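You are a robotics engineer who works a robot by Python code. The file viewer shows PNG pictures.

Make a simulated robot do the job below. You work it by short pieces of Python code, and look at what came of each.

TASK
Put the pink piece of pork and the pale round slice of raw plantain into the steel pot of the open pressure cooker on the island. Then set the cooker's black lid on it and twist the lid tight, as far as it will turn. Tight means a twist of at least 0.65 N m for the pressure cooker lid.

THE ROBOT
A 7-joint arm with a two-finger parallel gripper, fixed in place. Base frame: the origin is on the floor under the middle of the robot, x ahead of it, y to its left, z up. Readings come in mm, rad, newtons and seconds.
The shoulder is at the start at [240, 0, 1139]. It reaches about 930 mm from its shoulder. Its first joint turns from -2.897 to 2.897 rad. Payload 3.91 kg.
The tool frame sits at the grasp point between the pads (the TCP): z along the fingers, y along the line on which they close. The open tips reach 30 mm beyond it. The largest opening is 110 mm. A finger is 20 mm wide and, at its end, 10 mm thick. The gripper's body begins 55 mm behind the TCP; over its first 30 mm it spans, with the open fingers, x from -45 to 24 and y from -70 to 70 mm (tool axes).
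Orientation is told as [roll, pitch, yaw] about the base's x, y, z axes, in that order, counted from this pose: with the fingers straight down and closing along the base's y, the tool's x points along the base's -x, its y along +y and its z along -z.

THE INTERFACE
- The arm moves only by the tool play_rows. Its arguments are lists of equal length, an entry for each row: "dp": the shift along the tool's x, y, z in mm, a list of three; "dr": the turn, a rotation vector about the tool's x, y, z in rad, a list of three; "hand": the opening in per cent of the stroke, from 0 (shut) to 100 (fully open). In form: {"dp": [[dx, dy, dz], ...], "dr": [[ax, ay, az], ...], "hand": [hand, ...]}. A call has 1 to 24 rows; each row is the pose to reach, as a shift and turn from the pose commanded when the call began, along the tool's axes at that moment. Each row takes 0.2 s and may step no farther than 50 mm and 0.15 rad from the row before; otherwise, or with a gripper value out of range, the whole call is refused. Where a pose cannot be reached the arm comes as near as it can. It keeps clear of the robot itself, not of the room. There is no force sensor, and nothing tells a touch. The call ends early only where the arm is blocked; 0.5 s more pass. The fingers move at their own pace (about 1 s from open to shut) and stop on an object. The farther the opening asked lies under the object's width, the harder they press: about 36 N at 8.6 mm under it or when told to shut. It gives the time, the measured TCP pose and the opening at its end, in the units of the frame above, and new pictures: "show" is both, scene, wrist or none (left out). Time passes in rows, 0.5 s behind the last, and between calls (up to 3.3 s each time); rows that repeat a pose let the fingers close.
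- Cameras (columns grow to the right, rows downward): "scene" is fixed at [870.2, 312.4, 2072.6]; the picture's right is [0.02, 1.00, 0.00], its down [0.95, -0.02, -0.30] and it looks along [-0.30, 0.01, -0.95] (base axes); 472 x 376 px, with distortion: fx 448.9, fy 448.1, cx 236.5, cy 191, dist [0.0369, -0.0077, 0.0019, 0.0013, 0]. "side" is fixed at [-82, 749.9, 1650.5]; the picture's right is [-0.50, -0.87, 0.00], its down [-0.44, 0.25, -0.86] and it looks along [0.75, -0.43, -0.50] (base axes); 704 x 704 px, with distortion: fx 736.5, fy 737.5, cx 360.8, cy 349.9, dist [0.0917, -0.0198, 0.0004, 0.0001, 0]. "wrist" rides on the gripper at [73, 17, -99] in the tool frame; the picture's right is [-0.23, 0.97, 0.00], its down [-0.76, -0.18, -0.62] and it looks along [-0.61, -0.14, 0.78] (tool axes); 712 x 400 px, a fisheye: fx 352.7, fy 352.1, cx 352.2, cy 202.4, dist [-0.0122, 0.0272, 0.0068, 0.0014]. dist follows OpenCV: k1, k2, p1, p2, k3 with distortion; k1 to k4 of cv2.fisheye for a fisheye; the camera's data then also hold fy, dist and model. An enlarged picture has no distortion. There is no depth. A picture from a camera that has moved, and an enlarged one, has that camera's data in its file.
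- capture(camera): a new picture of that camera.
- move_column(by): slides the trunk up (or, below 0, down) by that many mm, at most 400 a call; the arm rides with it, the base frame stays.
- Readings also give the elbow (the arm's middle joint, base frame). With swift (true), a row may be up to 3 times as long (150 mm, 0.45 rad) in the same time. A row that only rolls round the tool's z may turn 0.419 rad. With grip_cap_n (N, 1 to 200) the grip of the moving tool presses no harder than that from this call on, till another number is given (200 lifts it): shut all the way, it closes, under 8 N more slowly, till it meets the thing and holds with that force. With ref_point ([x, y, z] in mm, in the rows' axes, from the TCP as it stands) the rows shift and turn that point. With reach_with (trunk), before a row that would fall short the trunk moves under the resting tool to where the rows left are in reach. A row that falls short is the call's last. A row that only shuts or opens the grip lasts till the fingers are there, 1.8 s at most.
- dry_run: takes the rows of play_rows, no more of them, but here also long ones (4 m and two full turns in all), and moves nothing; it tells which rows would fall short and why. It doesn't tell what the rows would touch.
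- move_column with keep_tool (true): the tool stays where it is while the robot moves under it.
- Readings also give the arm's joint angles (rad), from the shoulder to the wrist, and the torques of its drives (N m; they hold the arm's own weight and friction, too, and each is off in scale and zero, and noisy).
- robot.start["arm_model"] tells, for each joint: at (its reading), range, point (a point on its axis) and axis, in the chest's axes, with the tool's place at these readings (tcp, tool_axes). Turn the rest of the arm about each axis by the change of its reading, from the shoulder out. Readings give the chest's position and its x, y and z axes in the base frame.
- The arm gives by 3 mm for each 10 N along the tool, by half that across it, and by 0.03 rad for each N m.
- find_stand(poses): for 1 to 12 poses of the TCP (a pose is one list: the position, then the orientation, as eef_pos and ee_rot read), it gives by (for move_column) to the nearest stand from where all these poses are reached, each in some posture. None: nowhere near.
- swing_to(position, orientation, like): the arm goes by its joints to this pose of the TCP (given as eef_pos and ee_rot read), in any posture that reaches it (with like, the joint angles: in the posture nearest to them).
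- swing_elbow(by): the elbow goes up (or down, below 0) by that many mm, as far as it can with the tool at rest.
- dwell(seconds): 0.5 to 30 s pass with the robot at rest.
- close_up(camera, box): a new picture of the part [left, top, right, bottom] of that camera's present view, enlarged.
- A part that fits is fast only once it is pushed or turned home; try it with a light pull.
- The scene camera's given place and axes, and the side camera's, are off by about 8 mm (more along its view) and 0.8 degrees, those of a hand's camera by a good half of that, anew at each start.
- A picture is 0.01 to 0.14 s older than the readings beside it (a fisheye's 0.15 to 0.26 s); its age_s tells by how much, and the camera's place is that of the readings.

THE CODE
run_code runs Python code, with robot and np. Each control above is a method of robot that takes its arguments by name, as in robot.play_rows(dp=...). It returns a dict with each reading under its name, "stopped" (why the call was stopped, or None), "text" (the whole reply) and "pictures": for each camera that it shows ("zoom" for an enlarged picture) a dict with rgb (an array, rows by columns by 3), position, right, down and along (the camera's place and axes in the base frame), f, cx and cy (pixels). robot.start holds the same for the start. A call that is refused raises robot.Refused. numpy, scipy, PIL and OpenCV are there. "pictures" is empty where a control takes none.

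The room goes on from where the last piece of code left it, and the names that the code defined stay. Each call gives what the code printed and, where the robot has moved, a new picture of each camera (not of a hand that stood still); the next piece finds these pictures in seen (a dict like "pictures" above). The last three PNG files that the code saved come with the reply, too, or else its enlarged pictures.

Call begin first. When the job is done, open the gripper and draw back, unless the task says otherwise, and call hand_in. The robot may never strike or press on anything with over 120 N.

Request:
begin()

```text
The code runs in /workdir/runs/start0.
time_s: 0.0
eef_pos: [456.0, 125.7, 1333.7]
ee_rot: [0.001, 0.0, 0.0]
grip_width: 110.1
joint angles: [0.794, 2.15, -0.677, 1.92, -0.618, 2.011, -1.503]
joint torques: [-1.26, 8.94, 4.79, -5.07, 0.05, 0.04, 0.12]
elbow: [457.1, -190.0, 1357.3]
trunk travel left (down, up): [-654.0, 29.0]
chest position: [139.7, -0.2, 1138.5]
chest axes: [[1.0, 0.0, 0.0], [0.0, 1.0, 0.0], [0.0, 0.0, 1.0]]
at 0 s; pictures: scene, wrist, side
```

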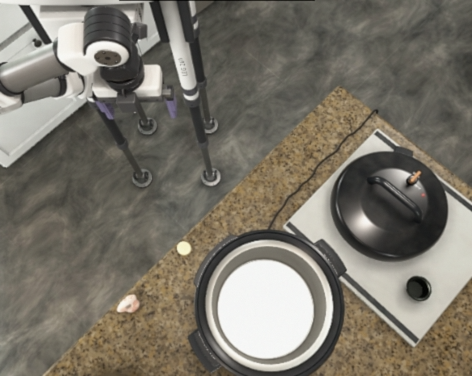

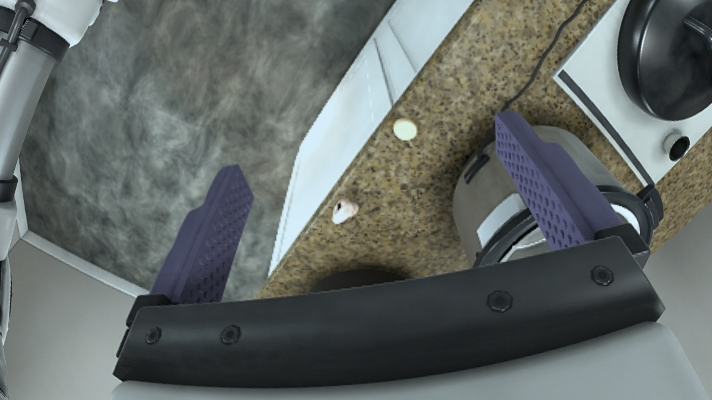

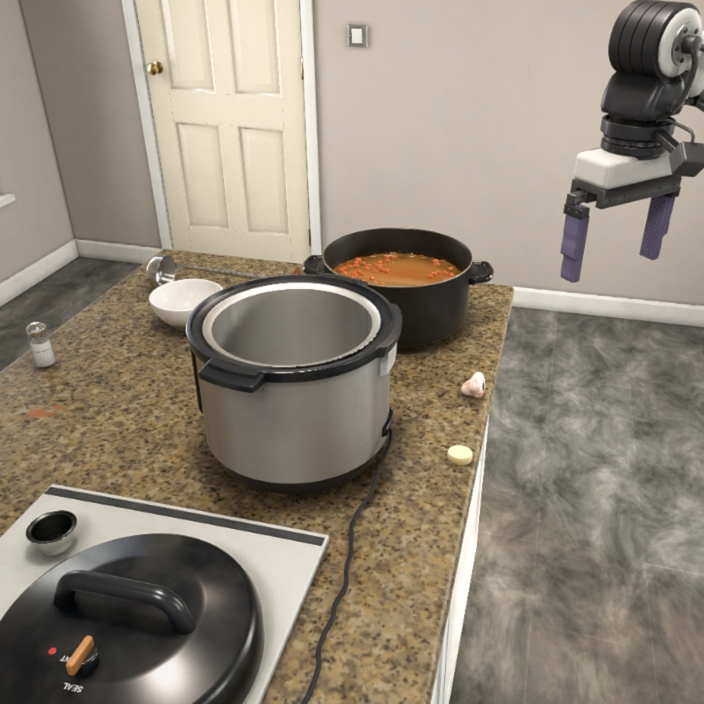

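```python
import json
print(robot.start.keys())
print(robot.start['arm_model'])
for k,v in robot.start['pictures'].items():
    print(k,{a:b for a,b in v.items() if a!='rgb'})
r=robot.close_up(camera='scene',box=[310,120,470,280])
print({a:b for a,b in r['pictures']['zoom'].items() if a!='rgb'})
r=robot.close_up(camera='scene',box=[180,216,360,376])
r=robot.close_up(camera='side',box=[170,250,430,510])
```

```text
dict_keys(['stopped', 'text', 'time_s', 'eef_pos', 'ee_rot', 'grip_width', 'joint angles', 'joint torques', 'elbow', 'trunk travel left (down, up)', 'chest position', 'chest axes', 'pictures', 'arm_model'])
{'at': [0.7943, 2.15059, -0.67806, 1.91916, -0.61837, 2.00992, -1.50308], 'range': [[-2.86234, 2.86234], [-1.15192, 2.16421], [-2.56563, 2.56563], [0.03491, 2.56563], [-2.86234, 2.86234], [-2.00713, 2.00713], [-3.00197, 3.00197]], 'point': [[100.0, 0.0, 100.0], [100.0, 0.0, 0.0], [163.3, -64.4, 59.2], [316.3, -188.6, 220.2], [330.5, -95.4, 295.2], [315.7, 125.7, 399.4], [315.7, 125.7, 329.4]], 'axis': [[0.0, 0.0, -1.0], [-0.7133, -0.7008, 0.0], [0.5863, -0.5967, 0.5479], [-0.7964, -0.3007, 0.5247], [-0.0607, 0.903, 0.4253], [-0.9977, -0.0671, 0.0001], [-0.0001, 0.0002, -1.0]], 'slides': [False, False, False, False, False, False, False], 'tcp': [315.7, 125.7, 194.4], 'tool_axes': [[-1.0, 0.0005, 0.0001], [0.0005, 1.0, 0.0002], [-0.0001, 0.0002, -1.0]]}
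scene {'position': array([ 870.2,  312.4, 2072.6]), 'right': array([0.0184, 0.9998, 0.    ]), 'down': array([ 0.9536, -0.0176, -0.3006]), 'along': array([-0.3005,  0.0055, -0.9538]), 'f': 448.9, 'cx': 236.5, 'cy': 191.0, 'fy': 448.1, 'dist': array([ 0.0369, -0.0077,  0.0019,  0.0013,  0.    ]), 'model': 'radial', 'age_s': 0.093}
wrist {'position': array([ 383.1,  143.4, 1430.9]), 'right': array([ 2.284e-01,  9.735e-01, -7.000e-04]), 'down': array([ 0.7619, -0.1783,  0.6227]), 'along': array([ 0.6061, -0.1428, -0.7824]), 'f': 352.7, 'cx': 352.2, 'cy': 202.4, 'fy': 352.1, 'dist': array([-0.0122,  0.0272,  0.0068,  0.0014]), 'model': 'fisheye', 'age_s': 0.198}
side {'position': array([ -82. ,  749.9, 1650.5]), 'right': array([-0.498 , -0.8672,  0.    ]), 'down': array([-0.4377,  0.2513, -0.8633]), 'along': array([ 0.7486, -0.4299, -0.5047]), 'f': 736.5, 'cx': 360.8, 'cy': 349.9, 'fy': 737.5, 'dist': array([ 0.0917, -0.0198,  0.0004,  0.0001,  0.    ]), 'model': 'radial', 'age_s': 0.071}
{'position': array([ 870.2,  312.4, 2072.6]), 'right': array([0.0184, 0.9998, 0.    ]), 'down': array([ 0.9536, -0.0176, -0.3006]), 'along': array([-0.3005,  0.0055, -0.9538]), 'f': 1056.8, 'cx': -90.1, 'cy': 167.2, 'age_s': 0.093}
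at 0 s; pictures: 002_zoom.png, 003_zoom.png, 004_zoom.png
```

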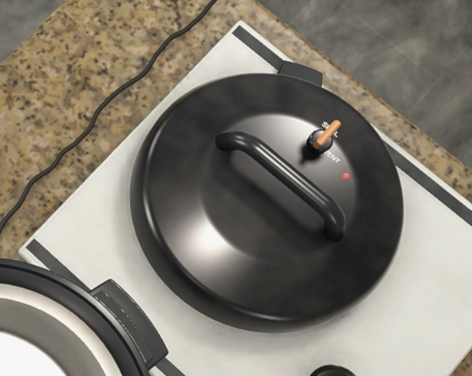

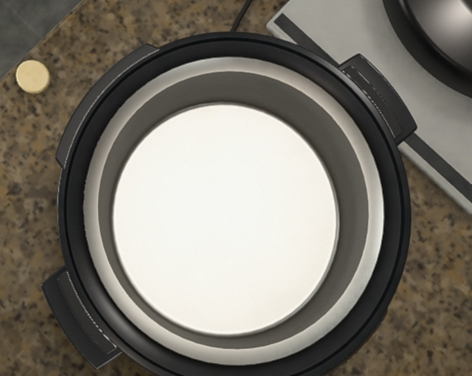

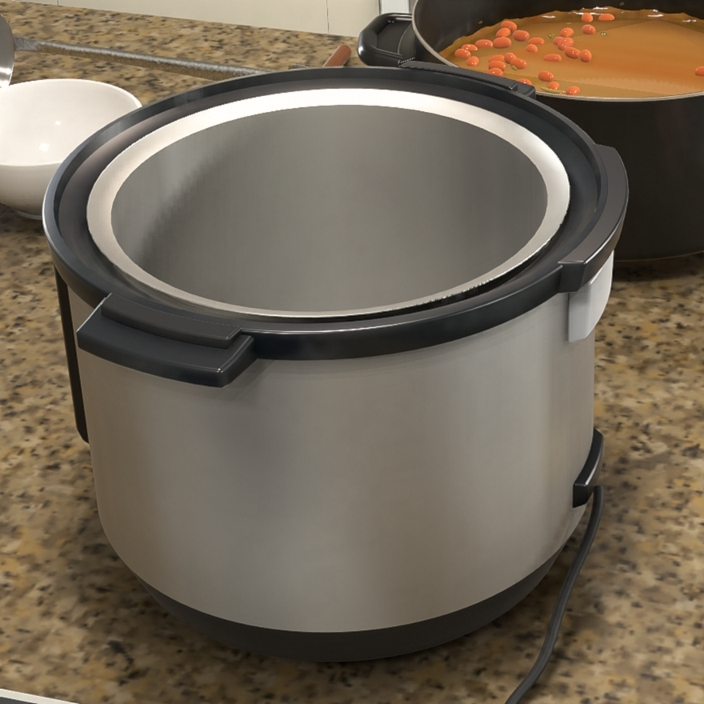

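```python
import cv2
from scipy.spatial.transform import Rotation as Rot
from PIL import Image
def ray(c,u,v):
    fy=c.get('fy',c['f'])
    K=np.array([[c['f'],0,c['cx']],[0,fy,c['cy']],[0,0,1.]])
    p=np.array([[[u,v]]],float)
    if 'dist' in c:
        if c['model']=='fisheye': x,y=cv2.fisheye.undistortPoints(p,K,np.array(c['dist'],float))[0,0]
        else: x,y=cv2.undistortPoints(p,K,np.array(c['dist'],float))[0,0]
    else: x,y=(u-c['cx'])/c['f'],(v-c['cy'])/fy
    d=x*np.array(c['right'])+y*np.array(c['down'])+np.array(c['along'])
    return np.array(c['position'],float),d/np.linalg.norm(d)
def proj(c,P):
    P=np.atleast_2d(np.array(P,float))-c['position']
    Q=np.stack([P@c['right'],P@c['down'],P@c['along']],1)
    fy=c.get('fy',c['f'])
    K=np.array([[c['f'],0,c['cx']],[0,fy,c['cy']],[0,0,1.]])
    if 'dist' in c:
        if c['model']=='fisheye': o=cv2.fisheye.projectPoints(Q[None],np.zeros(3),np.zeros(3),K,np.array(c['dist'],float))[0][0]
        else: o=cv2.projectPoints(Q,np.zeros(3),np.zeros(3),K,np.array(c['dist'],float))[0][:,0]
        return o
    return np.stack([c['f']*Q[:,0]/Q[:,2]+c['cx'],fy*Q[:,1]/Q[:,2]+c['cy']],1)
def tri(*rays):
    A=np.zeros((3,3));b=np.zeros(3)
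    for o,d in rays:
        M=np.eye(3)-np.outer(d,d);A+=M;b+=M@o
    P=np.linalg.solve(A,b)
    return P.round(1),[round(float(np.linalg.norm(np.cross(P-o,d))),1) for o,d in rays]
def onz(c,u,v,z):
    o,d=ray(c,u,v);return o+d*(z-o[2])/d[2]
S=robot.start['pictures']
print('plantain',tri(ray(S['scene'],184,248),ray(S['side'],460,453),ray(S['wrist'],405,129)))
print('pork',tri(ray(S['scene'],128,304),ray(S['side'],474,385),ray(S['wrist'],345,210)))
print('tray corner',tri(ray(S['scene'],285,226),ray(S['side'],328,536),ray(S['wrist'],552,76)))
print('tray corner2',tri(ray(S['scene'],414,345),ray(S['side'],52,486)))
print('valve',tri(ray(S['scene'],414,177),ray(S['side'],81,654)))
print('red',tri(ray(S['scene'],423,195),ray(S['side'],52,651)))
r=robot.close_up(camera='side',box=[0,480,300,704])
r=robot.close_up(camera='side',box=[420,350,540,480])
r=robot.close_up(camera='scene',box=[100,230,210,330])
```

```text
plantain (array([650.4, 167.3, 919. ]), [15.4, 16.3, 1.0])
pork (array([789. ,  32.8, 924.8]), [14.2, 15.3, 1.2])
tray corner (array([597.5, 430.4, 916.6]), [16.3, 16.3, 0.4])
tray corner2 (array([900.1, 729.3, 913.9]), [10.9, 10.9])
valve (array([ 501.2,  753.7, 1001.3]), [10.7, 10.7])
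red (array([541.9, 778.8, 977.9]), [11.1, 11.1])
at 0 s; pictures: 005_zoom.png, 006_zoom.png, 007_zoom.png
```

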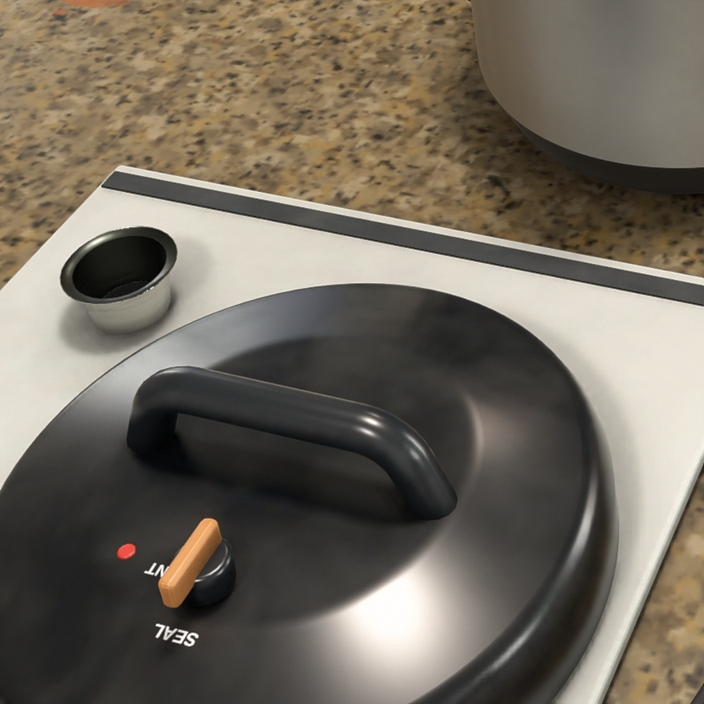

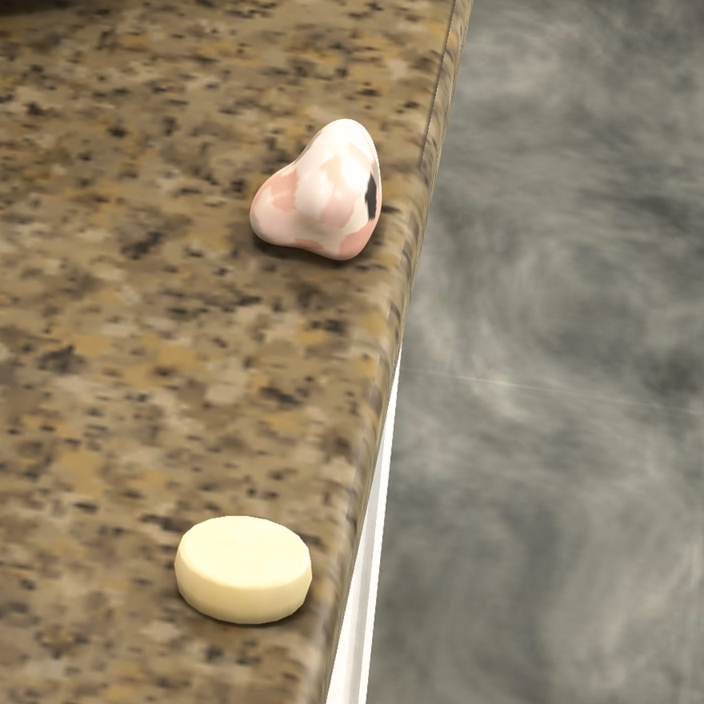

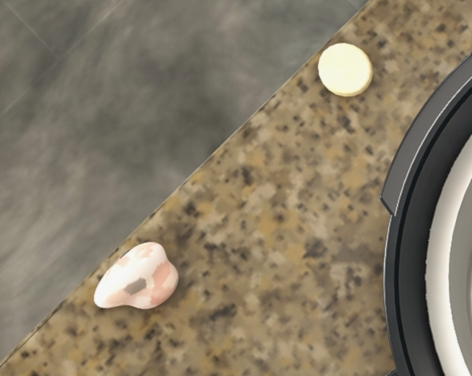

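```python
R0=np.diag([-1.,1,-1])
def RM(rpy): return Rot.from_euler('xyz',rpy).as_matrix()@R0
def RPY(R): return Rot.from_matrix(R@R0.T).as_euler('xyz')
st={'p':np.array(robot.start['eef_pos'],float),'R':RM(robot.start['ee_rot']),'hand':100,'last':robot.start}
def rows_to(p,R,step=40,rstep=0.12,p0=None,Rs=None):
    p0=st['p'] if p0 is None else p0; Rs=st['R'] if Rs is None else Rs
    rv=Rot.from_matrix(Rs.T@R).as_rotvec(); d=np.array(p,float)-p0
    n=int(max(1,np.ceil(np.linalg.norm(d)/step),np.ceil(np.linalg.norm(rv)/rstep)))
    return [(p0+d*(i/n),Rs@Rot.from_rotvec(rv*i/n).as_matrix()) for i in range(1,n+1)]
def enc(poses,hand=None):
    dp=[(st['R'].T@(p-st['p'])).tolist() for p,R in poses]
    dr=[Rot.from_matrix(st['R'].T@R).as_rotvec().tolist() for p,R in poses]
    h=st['hand'] if hand is None else hand
    return dict(dp=dp,dr=dr,hand=[h]*len(dp) if np.isscalar(h) else list(h))
def brief(r):
    print('t',r['time_s'],'pos',r['eef_pos'],'rot',r['ee_rot'],'w',r['grip_width'],'stop',r['stopped'])
    print('   q',r['joint angles'],'tau',r['joint torques'],'elbow',r['elbow'],'chest',r['chest position'][2])
def sync(r):
    st['p']=np.array(r['eef_pos'],float);st['R']=RM(r['ee_rot']);st['last']=r
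def play(poses,hand=None,quiet=False,**kw):
    r=None
    for i in range(0,len(poses),24):
        ch=poses[i:i+24]
        r=robot.play_rows(**enc(ch,hand),**kw)
        if hand is not None: st['hand']=hand if np.isscalar(hand) else hand[-1]
        st['last']=r
        if r['stopped'] or 'short' in r['text']:
            print('!!',r['text']); sync(r); break
        st['p'],st['R']=np.array(ch[-1][0],float),ch[-1][1]
    if not quiet:
        brief(r)
        print('   err',(np.array(r['eef_pos'])-st['p']).round(1),Rot.from_matrix(RM(r['ee_rot'])@st['R'].T).as_rotvec().round(3))
    return r
def go(p,rpy=None,step=40,rstep=0.12,hand=None,**kw):
    R=st['R'] if rpy is None else (np.array(rpy) if np.shape(rpy)==(3,3) else RM(rpy))
    return play(rows_to(p,R,step,rstep),hand,**kw)
def dry(plist):
    poses=[(np.array(p,float),np.array(r) if np.shape(r)==(3,3) else RM(r)) for p,r in plist]
    r=robot.dry_run(**enc(poses)); print(r['text']); return r
for nm,a,b in [('handle end1',(372,180),(186,628)),('handle end2',(418,217),(62,603)),('cooker handle',(339,273),(250,386)),('cup',(418,288),(51,526))]:
    print(nm,tri(ray(S['scene'],*a),ray(S['side'],*b)))
print(onz(S['scene'],269,304,1130),onz(S['side'],293,325,1130))
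dry([([600,125,1300],[0,0,0]),([600,125,1200],[0,0,0])])
dry([([450,450,1333],[0,0,0.7]),([480,600,1200],[0,0,0.7])])
print(robot.find_stand(poses=[[550,700,1010,0,0,0.9]]))
```

```text
handle end1 (array([497.6, 652.9, 978.7]), [14.1, 14.1])
handle end2 (array([599.4, 757.9, 979.9]), [10.6, 10.6])
cooker handle (array([ 737.4,  496.2, 1108.6]), [38.3, 38.3])
cup (array([769.5, 745.6, 949.5]), [10.0, 10.0])
[ 815.53634697  379.35685076 1130.        ] [ 803.61494633  357.41045245 1130.        ]
every row is in reach
would fall short: row 1 (row 1: joint 2, 6 at its end (1 is at the shoulder); short by 184.0 mm and 0.401 rad; another posture of the arm reaches the last pose; with reach_with the robot looks for a place from which the rows are in reach)
{'stopped': None, 'text': 'by: None', 'by': None, 'pictures': {}}
at 0 s; pictures: scene, wrist, side
```

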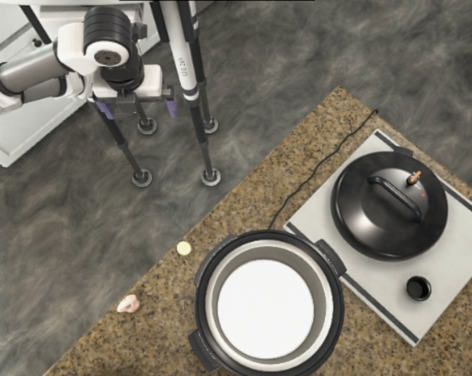

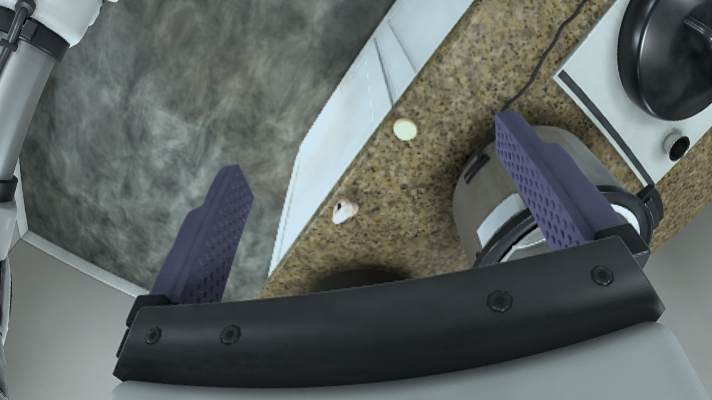

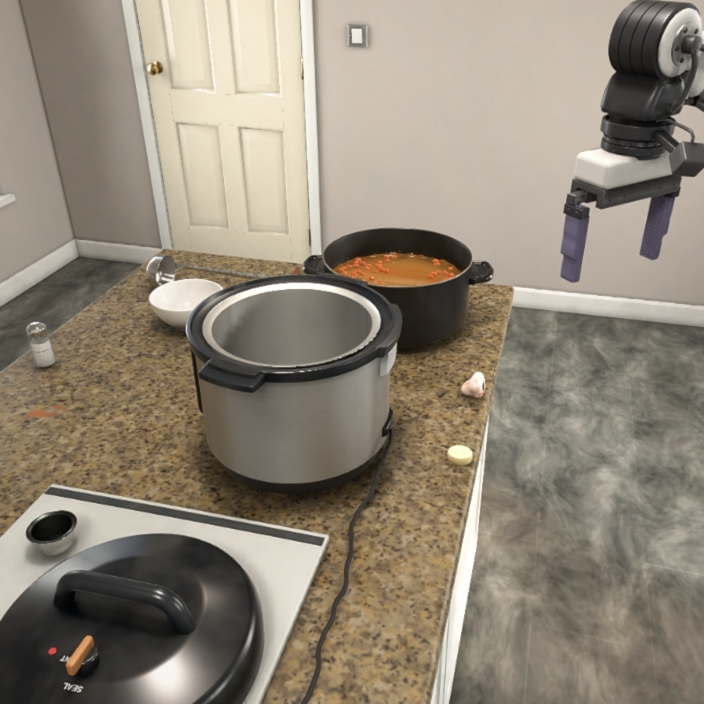

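```python
from scipy.optimize import least_squares
AM=robot.start['arm_model']
qa=np.array(AM['at']);QR=np.array(AM['range']);PT=np.array(AM['point']);AX=np.array(AM['axis']);AX/=np.linalg.norm(AX,axis=1)[:,None]
TA=Rot.from_matrix(np.array(AM['tool_axes']).T).as_matrix()
def fk(q,cz=1138.5,allp=False):
    R=np.eye(3);t=np.array([139.7,-0.2,cz]);pts=[];axs=[]
    for i in range(7):
        pts.append(R@PT[i]+t);axs.append(R@AX[i])
        Ri=Rot.from_rotvec(AX[i]*(q[i]-qa[i])).as_matrix()
        t=t+R@(PT[i]-Ri@PT[i]);R=R@Ri
    p=R@np.array(AM['tcp'])+t
    return (p,R@TA,np.array(pts),np.array(axs)) if allp else (p,R@TA)
def ik(p,R,q0,cz=1138.5,w=0.5,qref=None):
    qref=q0 if qref is None else qref
    def f(q):
        pp,RR=fk(q,cz)
        return np.r_[pp-p,300*Rot.from_matrix(RR@R.T).as_rotvec(),w*(q-qref)]
    s=least_squares(f,np.clip(q0,QR[:,0]+.021,QR[:,1]-.021),bounds=(QR[:,0]+.02,QR[:,1]-.02))
    return s.x,np.linalg.norm(s.fun[:6])
for q in [np.zeros(7),[0,0.8,0,1.2,0,1.14,0],[0,0.8,0,1.2,0,-1.14,0]]:
    p,R,pts,_=fk(np.array(q),allp=True);print(p.round(),RPY(R).round(2),pts[3].round(),pts[5].round())
```

```text
[240.  -0. 213.] [ 0. -0.  0.] [275.  -0. 778.] [240.  -0. 418.]
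[ 865.   -0. 1236.] [ 3.14 -0.   -3.14] [523.  -0. 913.] [ 865.   -0. 1031.]
[1020.   -0.  897.] [ 0.   -0.86  0.  ] [523.  -0. 913.] [ 865.   -0. 1031.]
at 0 s; pictures: none, as the robot has not moved
```

```python
views=[]
def snap(name=None):
    r=robot.capture(camera='wrist'); c=dict(r['pictures']['wrist'])
    L=st['last']; c['tp']=np.array(L['eef_pos'],float); c['tR']=RM(L['ee_rot']); c['name']=name
    views.append(c); return c
c=snap('v0')
print(c['tR'].T@(c['position']-c['tp']), c['tR'].T@np.array([c['right'],c['down'],c['along']]).T)
dry([([560,125,1280],[0,0,0]),([560,100,1130],[0,0,0])])
r=go([560,125,1280],[0,0,0]); robot.dwell(seconds=0.5); snap('v1')
r=go([540,80,1120],[0,0,0]); robot.dwell(seconds=0.5); c=snap('v2')
print(c['tR'].T@(c['position']-c['tp']), c['tR'].T@np.array([c['right'],c['down'],c['along']]).T)
```

```text
[ 72.9         17.79719113 -97.1822514 ] [[-0.2284     -0.7619     -0.6061    ]
 [ 0.97349881 -0.17767721 -0.14358233]
 [ 0.0016735  -0.62287799  0.78225681]]
every row is in reach
t 1.1 pos [558.2, 124.8, 1278.7] rot [0.0, 0.003, 0.0] w 110.1 stop None
   q [0.724, 2.021, -0.901, 1.859, -0.883, 1.997, -1.691] tau [-0.76, 11.2, 6.49, -3.75, -0.02, -0.05, 0.08] elbow [493.8, -188.1, 1313.2] chest 1138.7
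   err [-1.8 -0.2 -1.3] [-0.     0.003  0.   ]
t 3.1 pos [540.1, 77.2, 1119.0] rot [0.0, -0.001, 0.0] w 110.1 stop None
   q [0.956, 1.81, -1.082, 2.292, -1.061, 1.756, -1.698] tau [-1.74, 11.19, 6.56, -3.77, 0.05, 0.04, 0.09] elbow [465.7, -266.3, 1239.8] chest 1138.1
   err [ 0.1 -2.8 -1. ] [-0.    -0.001  0.   ]
[ 73.80146307  20.2        -98.57385074] [[-0.22909889 -0.76262202 -0.604817  ]
 [ 0.9734     -0.1788     -0.1433    ]
 [ 0.0012291  -0.62163769  0.78330521]]
at 4 s; pictures: scene, wrist, side
```

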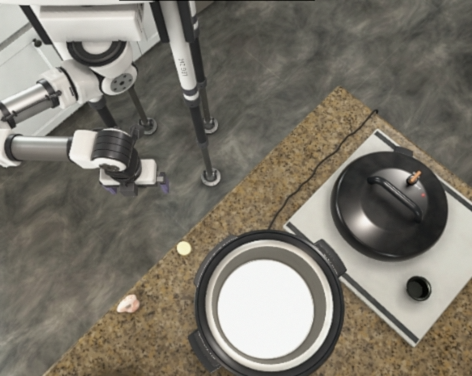

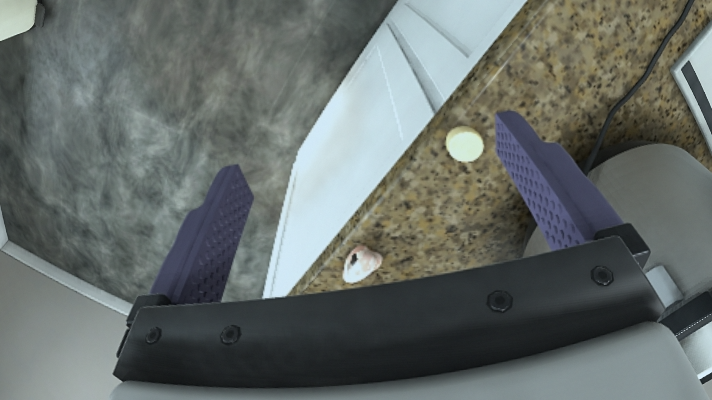

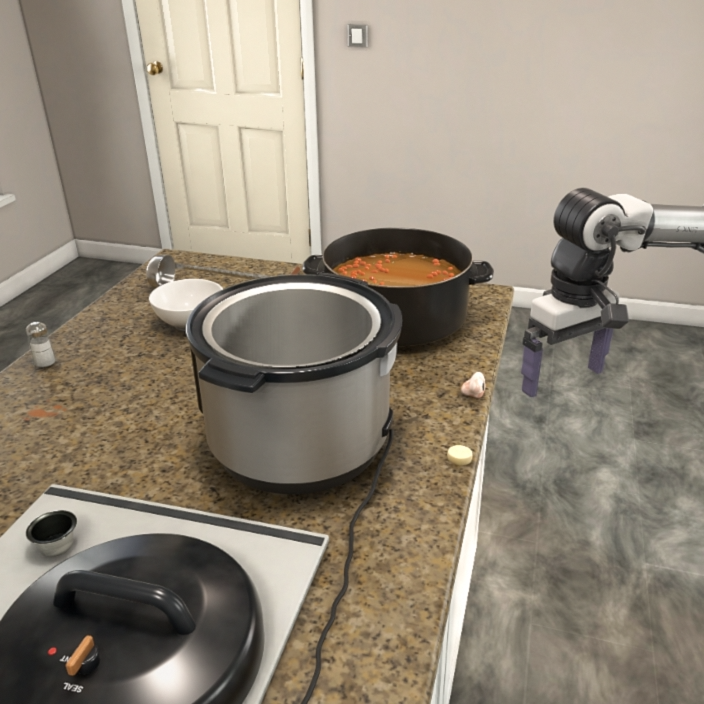

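```python
def settle(t=0.6):
    r=robot.dwell(seconds=t); st['last']=r; return r
def look(name):
    r=settle(); c=snap(name); print(name,r['eef_pos'],r['ee_rot'],(np.array(r['eef_pos'])-st['p']).round(1)); return c
def save(c,fn):
    Image.fromarray(c['rgb']).save(fn)
dry([([600,60,1080],[0,0,0.8]),([560,130,1080],[0,-0.3,1.4]),([500,230,1120],[0,-0.3,0.8]),([480,400,1180],[0,-0.4,0.9])])
go([600,50,1080],[0,0,0.8]); c=look('v3'); save(c,'a.png')
go([560,110,1080],[0,-0.3,1.4]); c=look('v4'); save(c,'b.png')
```

```text
every row is in reach
t 5.4 pos [599.5, 48.5, 1078.8] rot [0.002, -0.001, 0.795] w 110.1 stop None
   q [0.977, 1.705, -1.215, 2.194, -1.246, 1.773, -2.663] tau [-1.76, 13.0, 7.52, -2.47, 0.02, 0.1, 0.17] elbow [465.2, -278.3, 1199.4] chest 1140.0
   err [-0.5 -1.5 -1.2] [ 0.002  0.001 -0.005]
v3 [599.2, 48.5, 1078.5] [0.001, -0.002, 0.794] [-0.8 -1.5 -1.5]
t 7.6 pos [560.2, 108.9, 1078.9] rot [0.001, -0.304, 1.4] w 110.1 stop None
   q [0.744, 1.194, -0.894, 2.354, -1.415, 2.009, -3.014] tau [-0.98, 12.45, 5.73, -0.6, -0.05, -0.19, 0.11] elbow [509.8, -213.7, 1028.2] chest 1137.9
   err [ 0.2 -1.1 -1.1] [0.004 0.    0.   ]
v4 [558.9, 111.5, 1077.8] [0.004, -0.3, 1.4] [-1.1  1.5 -2.2]
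at 8 s; pictures: scene, wrist, side, a.png, b.png
```

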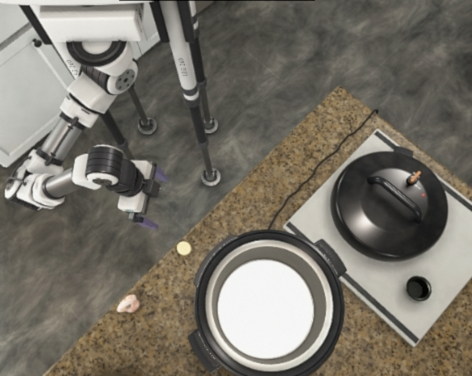

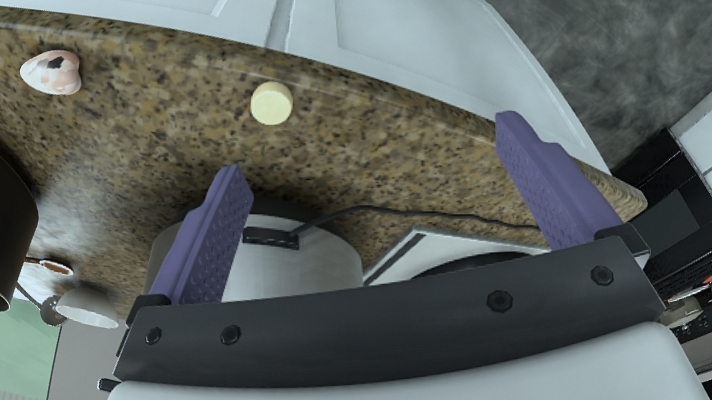

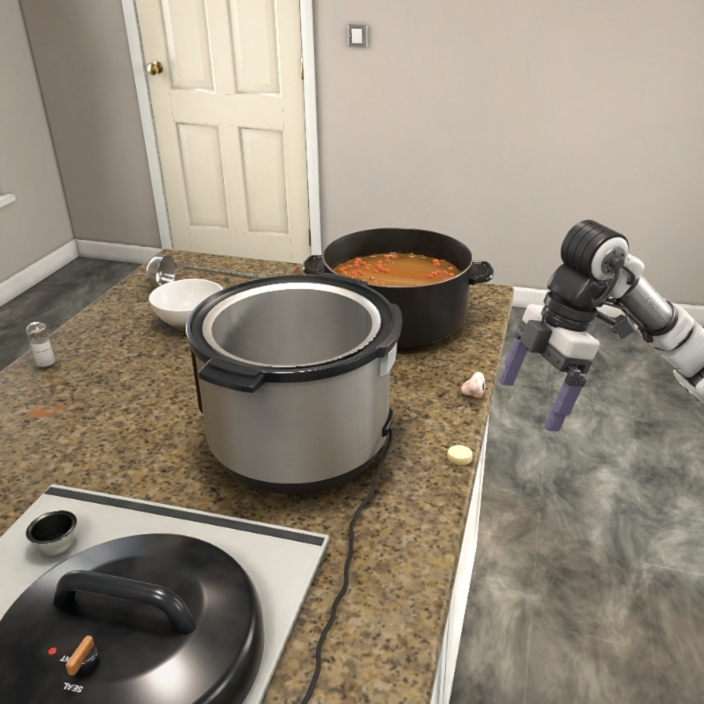

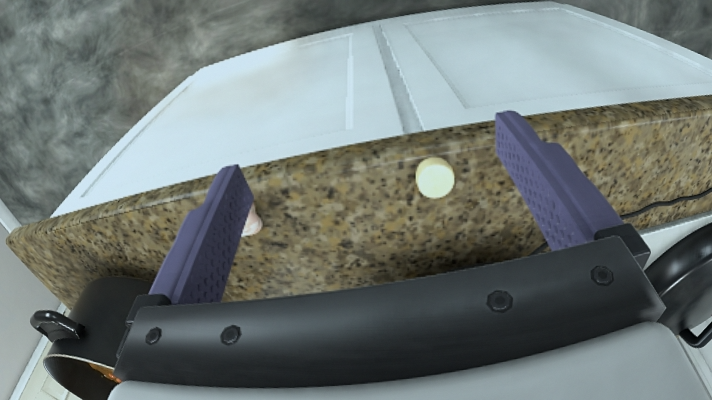

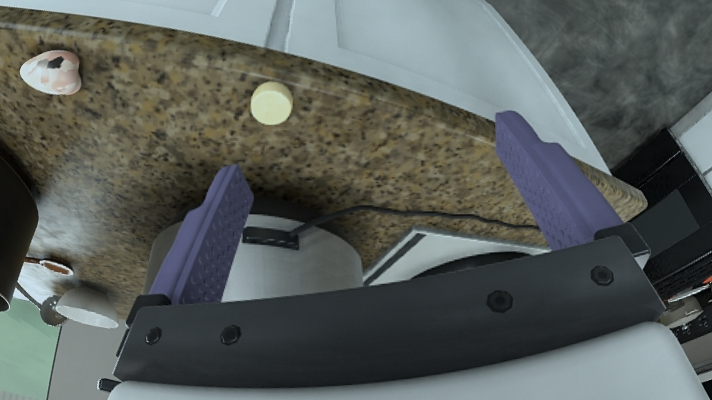

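```python
dry([([540,250,1150],[0,-0.3,0.8]),([500,400,1150],[0,-0.4,0.9]),([500,560,1180],[0,-0.5,1.0])])
go([540,250,1120],[0,-0.35,0.8]); c=look('v5'); save(c,'a.png')
go([500,400,1150],[0,-0.4,0.9]); c=look('v6'); save(c,'b.png')
```

```text
every row is in reach
t 9.9 pos [539.9, 249.9, 1119.1] rot [-0.001, -0.344, 0.799] w 110.1 stop None
   q [0.49, 1.733, -1.086, 2.271, -1.426, 1.649, -2.112] tau [-1.06, 11.69, 7.36, -2.83, -0.38, -0.25, 0.09] elbow [564.1, -140.4, 1207.3] chest 1134.2
   err [-0.1 -0.1 -0.9] [-0.005  0.004 -0.001]
v5 [539.9, 249.8, 1119.1] [0.0, -0.347, 0.802] [-0.1 -0.2 -0.9]
t 11.7 pos [501.1, 402.7, 1147.2] rot [0.001, -0.395, 0.898] w 110.1 stop None
   q [0.059, 1.883, -1.206, 1.998, -1.489, 1.581, -2.035] tau [-0.77, 12.58, 8.21, -2.79, -0.44, -0.21, 0.06] elbow [580.2, 12.3, 1254.9] chest 1134.2
   err [ 1.1  2.7 -2.8] [-0.003  0.004 -0.002]
v6 [501.3, 402.4, 1147.1] [0.001, -0.397, 0.895] [ 1.3  2.4 -2.9]
at 12 s; pictures: scene, wrist, side, a.png, b.png
```

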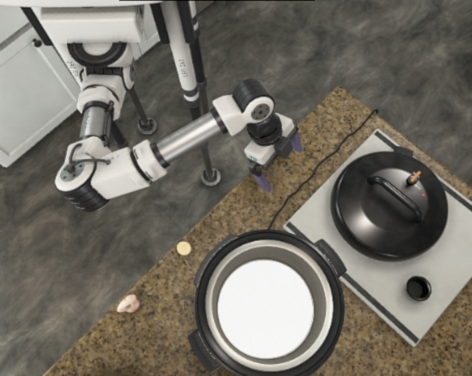

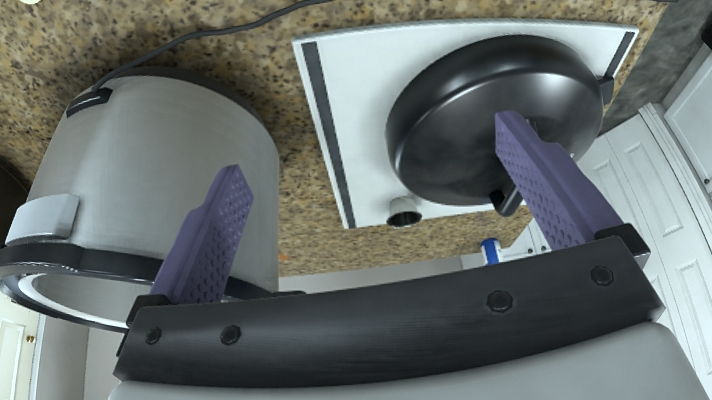

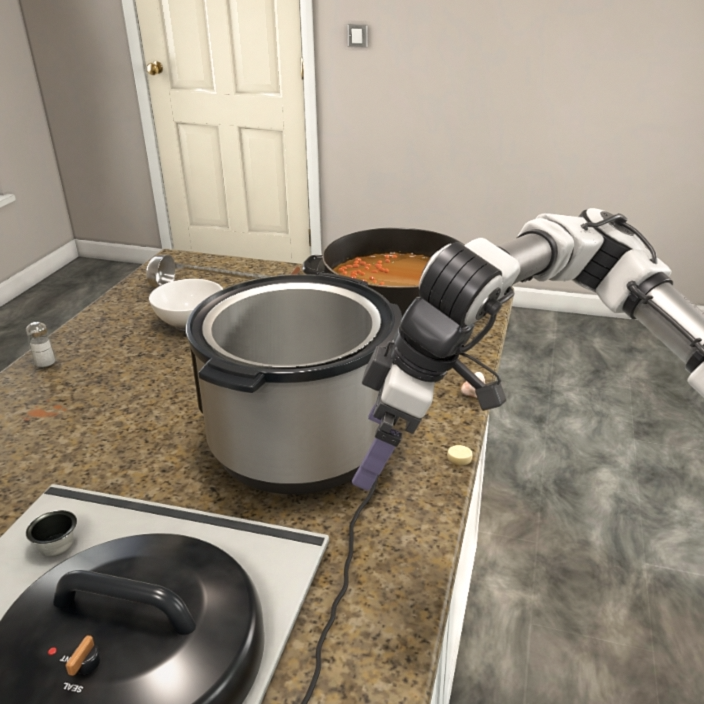

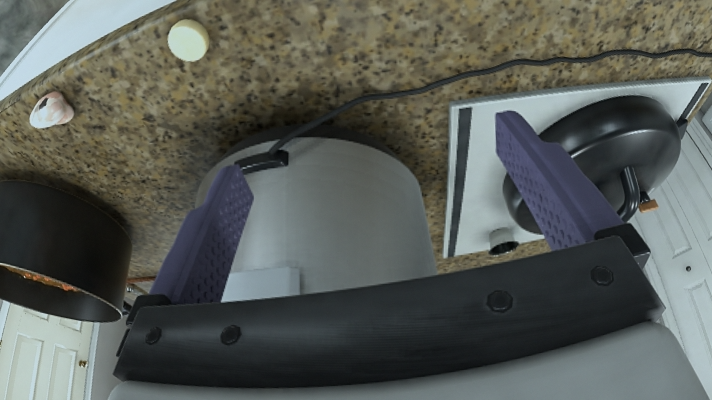

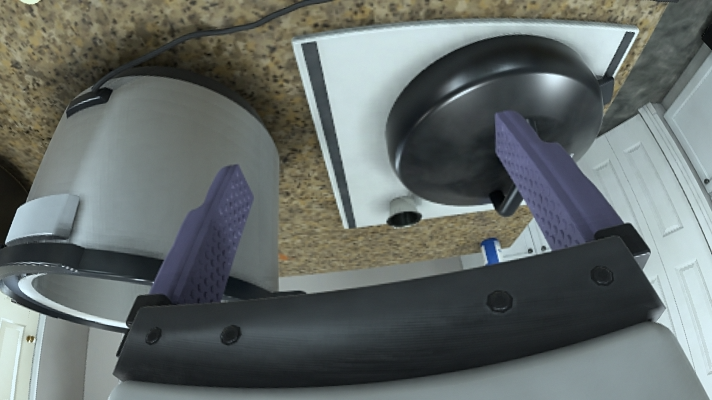

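```python
dry([([490,560,1190],[0,-0.2,0.9]),([600,450,1280],[0,-0.2,0.7]),([740,320,1300],[0,-0.25,0.5])])
go([490,560,1190],[0,-0.2,0.9]); c=look('v7'); save(c,'a.png')
go([600,450,1280],[0,-0.2,0.7]); c=look('v8'); save(c,'b.png')
```

```text
every row is in reach
t 13.7 pos [490.7, 560.9, 1188.7] rot [0.0, -0.195, 0.897] w 110.1 stop None
   q [-0.503, 1.962, -1.386, 1.218, -1.41, 1.742, -2.271] tau [-0.92, 17.44, 7.72, -1.87, -0.14, -0.15, 0.17] elbow [516.6, 192.1, 1274.5] chest 1131.7
   err [ 0.7  0.9 -1.3] [-0.004  0.003 -0.003]
v7 [490.7, 561.3, 1188.2] [0.0, -0.2, 0.897] [ 0.7  1.3 -1.8]
t 15.7 pos [600.4, 448.7, 1277.1] rot [0.002, -0.2, 0.705] w 110.1 stop None
   q [-0.229, 2.072, -1.274, 1.171, -1.34, 1.873, -2.339] tau [-1.48, 16.93, 6.62, -2.1, -0.19, -0.03, 0.16] elbow [535.8, 104.7, 1314.2] chest 1131.8
   err [ 0.4 -1.3 -2.9] [0.001 0.001 0.005]
v8 [600.6, 448.6, 1276.9] [-0.002, -0.199, 0.704] [ 0.6 -1.4 -3.1]
at 16 s; pictures: scene, wrist, side, a.png, b.png
```

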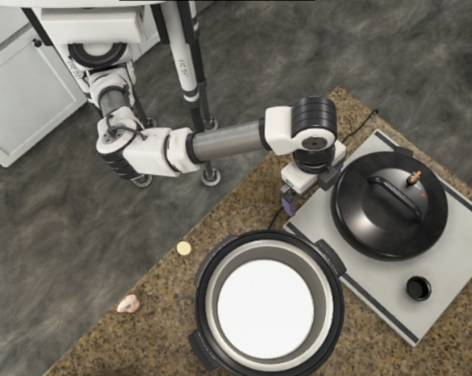

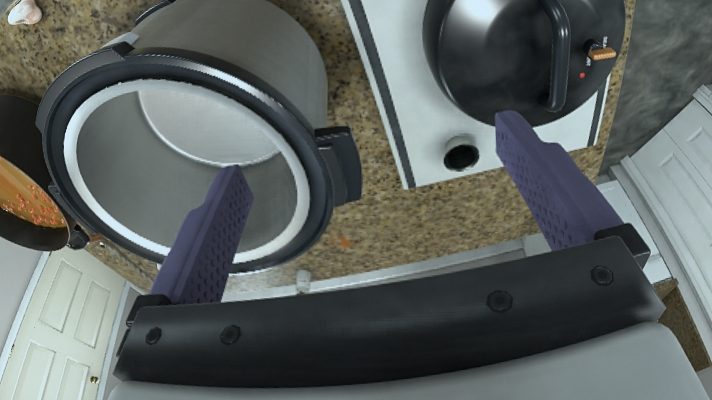

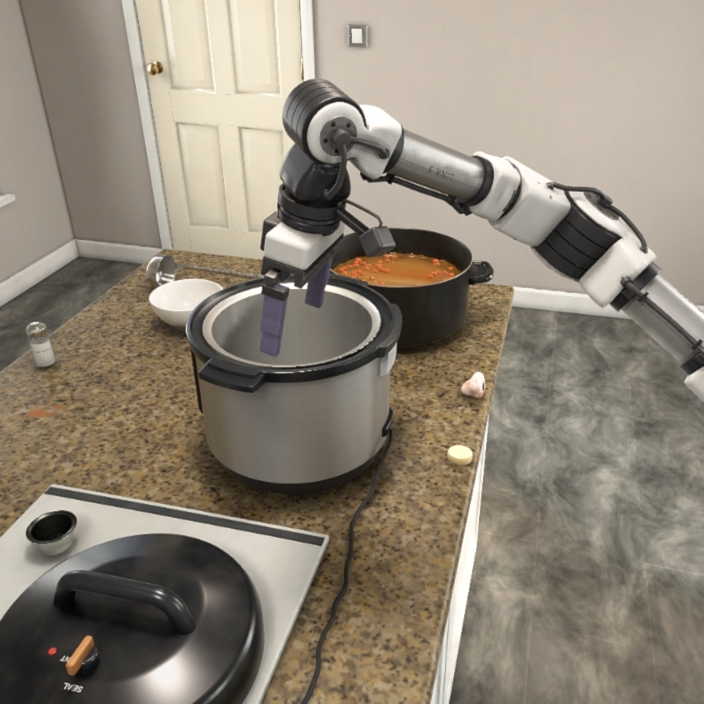

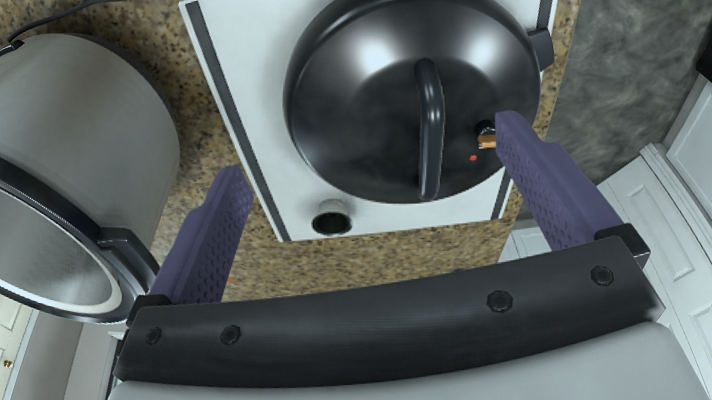

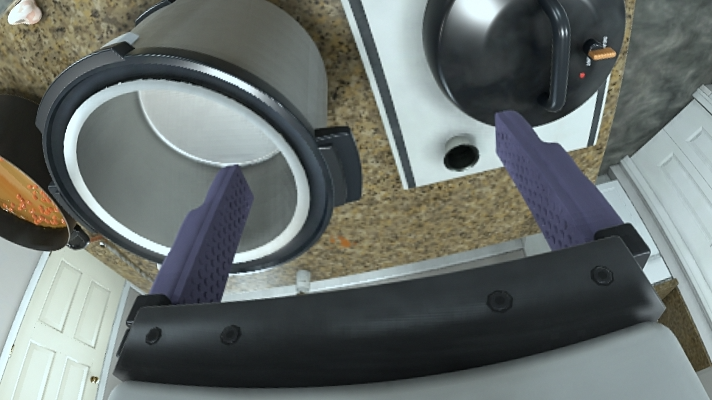

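```python
go([730,310,1290],[0,-0.25,0.5]); c=look('v9'); save(c,'a.png')
z9=robot.close_up(camera='wrist',box=[100,0,600,280])['pictures']['zoom']
go([660,120,1220],[0,-0.1,-0.3]); c=look('v10'); save(c,'b.png')
save(z9,'c.png')
```

```text
t 17.7 pos [731.4, 310.6, 1287.8] rot [0.0, -0.249, 0.499] w 110.1 stop None
   q [0.108, 2.054, -1.22, 1.176, -1.386, 1.859, -2.463] tau [-1.64, 17.09, 7.01, -2.29, -0.07, -0.1, 0.15] elbow [554.3, -0.1, 1310.8] chest 1131.8
   err [ 1.4  0.6 -2.2] [-0.     0.001 -0.001]
v9 [731.1, 310.6, 1287.4] [-0.002, -0.249, 0.499] [ 1.1  0.6 -2.6]
t 20.1 pos [660.4, 119.1, 1217.2] rot [0.006, -0.099, -0.305] w 110.1 stop None
   q [0.686, 1.95, -1.089, 1.773, -1.176, 1.92, -1.6] tau [-1.63, 13.95, 7.29, -3.27, 0.04, 0.11, 0.07] elbow [517.4, -184.0, 1283.7] chest 1133.7
   err [ 0.4 -0.9 -2.8] [ 0.006 -0.001 -0.004]
v10 [660.7, 119.4, 1217.4] [0.002, -0.099, -0.302] [ 0.7 -0.6 -2.6]
at 21 s; pictures: scene, wrist, side, a.png, b.png, c.png
```

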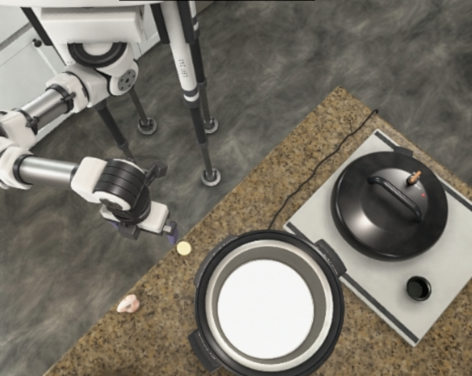

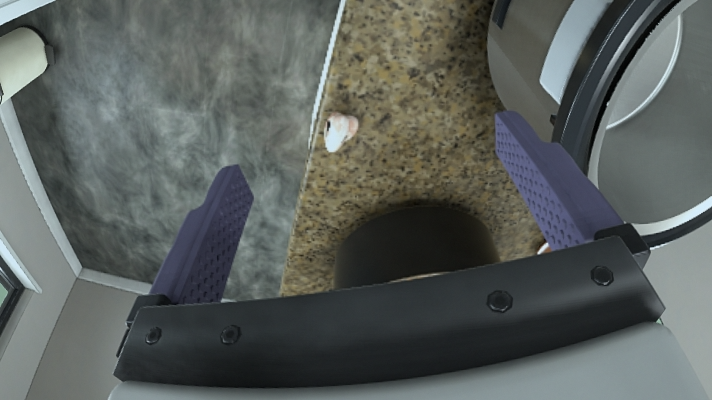

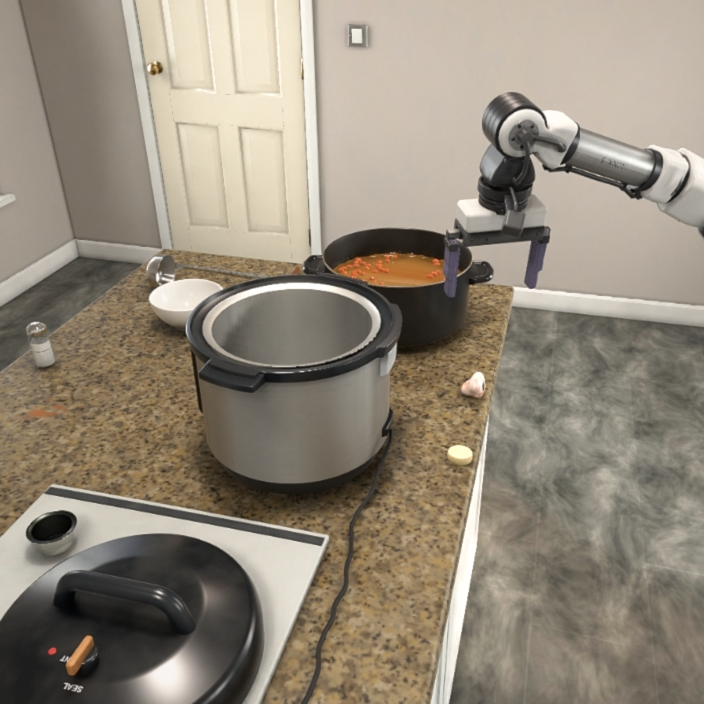

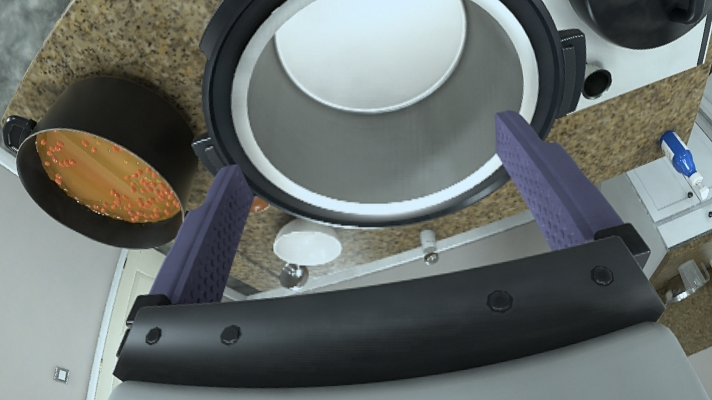

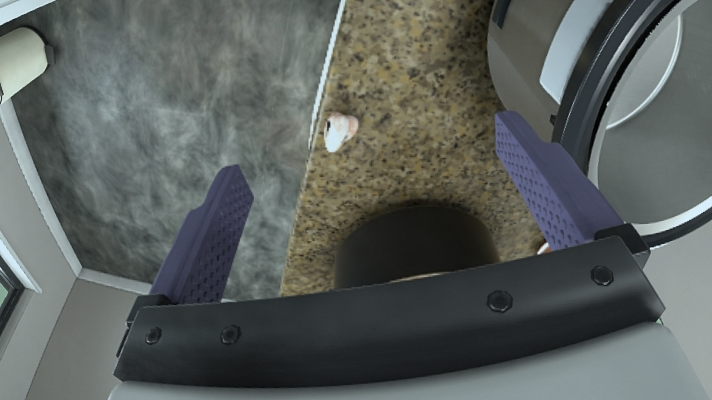

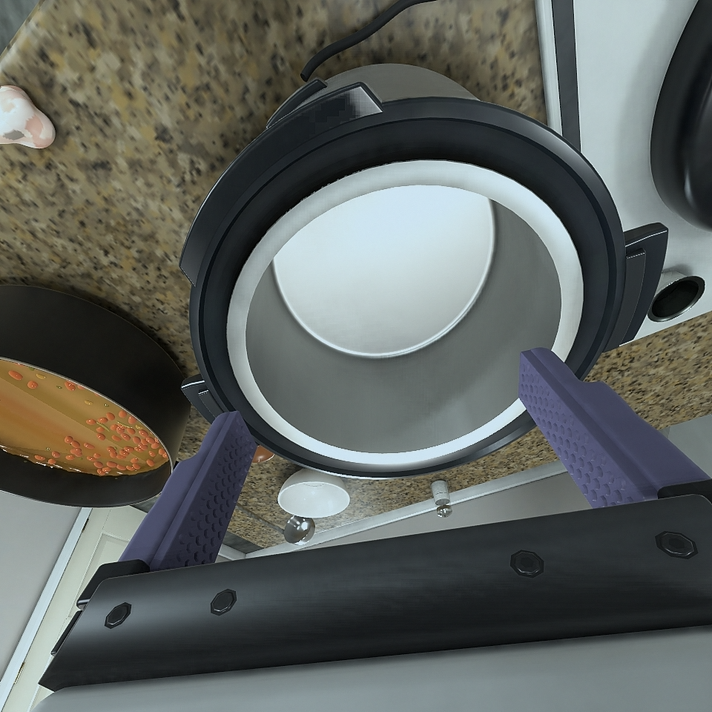

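```python
V={c['name']:c for c in views}; V['scene']=S['scene']; V['side']=S['side']
def camM(c):
    M=np.array([c['right'],c['down'],c['along']],float).T
    u,_,vt=np.linalg.svd(M); return u@vt
def corr(c,x):
    M=camM(c); M2=M@Rot.from_rotvec(x[3:6]).as_matrix()
    d=dict(c); d['position']=np.array(c['position'],float)+M@x[:3]; d['right'],d['down'],d['along']=M2.T
    return d
obs={'pl':{'v0':(405,129),'v2':(465,145),'v3':(435,178),'v4':(271,104),'v5':(188,40),'scene':(183.5,248),'side':(460,453)},
'A':{'v0':(552,76),'v4':(414,229),'v5':(450,103),'v6':(292,41),'scene':(285,226),'side':(328,536)},
'B':{'v5':(444,258),'v6':(345,229),'v7':(282,242),'v8':(404,190),'scene':(414,345),'side':(52,486)},
'red':{'v7':(473,158),'v8':(582,75),'scene':(423,195),'side':(52,651)},
'cup':{'v6':(404,219),'v7':(332,223),'v8':(461,157),'v9':(597,83),'scene':(418,288),'side':(51,526)},
'pork':{'v0':(345,210),'v2':(362,264),'v4':(52,73),'v5':(52,110),'v10':(340,131),'scene':(128,304),'side':(474,385)}}
keys=list(obs)
P0=np.array([tri(*[ray(V[n],*uv) for n,uv in obs[k].items()])[0] for k in keys])
CAL={'wrist':np.zeros(6),'scene':np.zeros(6),'side':np.zeros(6)}
def kind(n): return n if n in('scene','side') else 'wrist'
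def res(x):
    cal={'wrist':x[:6],'scene':x[6:12],'side':x[12:18]};P=x[18:].reshape(-1,3)
    C={n:corr(c,cal[kind(n)]) for n,c in V.items()}
    out=[]
    for i,k in enumerate(keys):
        for n,uv in obs[k].items(): out+=list((proj(C[n],P[i])[0]-uv)/(3 if k=='pork' else 1.2))
    out+=list(x[:3]/4)+list(x[3:6]/0.007)+list(x[6:9]/8)+list(x[9:12]/0.014)+list(x[12:15]/8)+list(x[15:18]/0.014)
    return np.array(out)
s=least_squares(res,np.r_[np.zeros(18),P0.ravel()],x_scale='jac')
print(s.x[:18].reshape(3,6).round(4));print(dict(zip(keys,s.x[18:].reshape(-1,3).round(1).tolist())));print(s.fun.round(1))
CAL={'wrist':s.x[:6],'scene':s.x[6:12],'side':s.x[12:18]}
```

```text
[[-3.5152e+00 -1.6025e+00  9.6280e-01  4.0000e-03 -4.2000e-03 -2.5000e-03]
 [-5.2015e+00 -3.3821e+00 -6.4402e+00  6.2000e-03 -9.3000e-03 -2.1000e-03]
 [-2.6542e+00  3.4004e+00  6.1685e+00 -1.0000e-03 -4.8000e-03  8.3000e-03]]
{'pl': [647.4, 163.3, 915.5], 'A': [593.2, 424.7, 914.8], 'B': [894.4, 726.6, 917.0], 'red': [533.1, 774.9, 985.0], 'cup': [760.8, 742.7, 952.3], 'pork': [789.8, 27.0, 919.7]}
[ 0.2  0.2 -1.1 -1.1  1.   0.2 -0.5 -0.5 -0.3  1.2  0.5 -0.4 -0.5  0.1
  0.3  0.3 -0.8 -0.6  0.3  2.   0.6 -1.5 -1.7 -0.   0.1  0.2 -0.3  0.2
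  0.4 -0.6 -1.1  0.   1.5 -1.2  0.3  0.7 -0.1 -0.8 -0.1  0.2 -0.2 -0.7
  0.3 -0.3 -0.2 -0.2 -0.1 -0.1  0.   1.2  0.6  0.  -0.8  0.1  0.3 -0.2
  0.7  0.7 -0.1  0.4 -0.3 -0.1  0.6 -0.4 -0.1  0.6 -0.1 -0.2  0.   0.2
 -0.2 -0.3 -0.9 -0.4  0.2  0.6 -0.6 -0.4 -0.7 -0.4 -0.8  0.4 -0.7 -0.2
 -0.3  0.4  0.8 -0.1 -0.3  0.6]
at 21 s; pictures: none, as the robot has not moved
```

```python
def cc(c,k=None):
    k=k or kind(c.get('name') or 'w'); return corr(c,CAL[k])
RES=1.5; X0,Y0=350,-200; NX,NY=520,760
gx,gy=np.meshgrid(X0+RES*np.arange(NX),Y0+RES*np.arange(NY),indexing='ij')
gm=np.full((400,712),255,np.uint8)
cv2.fillPoly(gm,[np.array([(100,400),(120,290),(150,280),(180,200),(222,158),(245,158),(262,200),(240,292),(540,240),(490,160),(490,105),(520,105),(570,140),(625,215),(655,225),(675,320),(712,380),(712,400)])],0)
def ortho(c,z,wr):
    P=np.stack([gx.ravel(),gy.ravel(),np.full(gx.size,z)],1)
    uv=proj(c,P).reshape(NX,NY,2).astype(np.float32)
    front=((P-c['position'])@c['along']/np.linalg.norm(P-c['position'],axis=1)>0.35).reshape(NX,NY)
    im=cv2.remap(c['rgb'],uv[...,0],uv[...,1],cv2.INTER_CUBIC)
    m=gm if wr else np.full(c['rgb'].shape[:2],255,np.uint8)
    mk=(cv2.remap(m,uv[...,0],uv[...,1],cv2.INTER_NEAREST)>0)&front
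    return im,mk
ZC=906.
def matches(ZC):
    C={n:corr(c,CAL[kind(n)]) for n,c in V.items()}
    O={}
    for n,c in C.items():
        im,mk=ortho(c,ZC,kind(n)=='wrist')
        f=im.astype(np.float32); g=f.mean(2)
        yel=cv2.blur((f[...,0]-f[...,2])/(g+5),(7,7))>0.12
        g=cv2.GaussianBlur(g,(0,0),1.2)-cv2.GaussianBlur(g,(0,0),6)
        O[n]=(g,mk&yel,im)
    H=14;SR=6;tracks=[]
    for i in range(25,NX-25,22):
        for j in range(25,NY-25,22):
            ok=[n for n in O if O[n][1][i-H:i+H+1,j-H:j+H+1].mean()>0.97]
            if len(ok)<2: continue
            P=np.array([gx[i,j],gy[i,j],ZC])
            def q(n):
                d=C[n]['position']-P; return C[n]['f']*d[2]/np.dot(d,d)
            ref=max(ok,key=q); T=O[ref][0][i-H:i+H+1,j-H:j+H+1]; tr={ref:proj(C[ref],P)[0]}
            for n in ok:
                if n==ref or q(n)<0.22: continue
                r=cv2.matchTemplate(O[n][0][i-H-SR:i+H+SR+1,j-H-SR:j+H+SR+1],T,cv2.TM_CCOEFF_NORMED)
                a,b=np.unravel_index(r.argmax(),r.shape)
                if r[a,b]<0.65 or min(a,b)==0 or max(a,b)==2*SR: continue
                da=0.5*(r[a-1,b]-r[a+1,b])/(r[a-1,b]-2*r[a,b]+r[a+1,b]);db=0.5*(r[a,b-1]-r[a,b+1])/(r[a,b-1]-2*r[a,b]+r[a,b+1])
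                tr[n]=proj(C[n],P+[RES*(a+da-SR),RES*(b+db-SR),0])[0]
            if len(tr)>=2: tracks.append((P,tr))
    return tracks,O
tracks,O=matches(ZC)
from collections import Counter
print(len(tracks),Counter(n for P,t in tracks for n in t))
Image.fromarray(np.vstack([np.hstack([O[a][2],O[b][2]]) for a,b in [('scene','side'),('v5','v4')]])).save('a.png')
```

```text
173 Counter({'side': 112, 'scene': 85, 'v0': 83, 'v1': 79, 'v5': 78, 'v10': 65, 'v4': 55, 'v8': 50, 'v3': 41, 'v9': 38, 'v6': 32, 'v2': 27, 'v7': 26})
at 21 s; pictures: a.png
```

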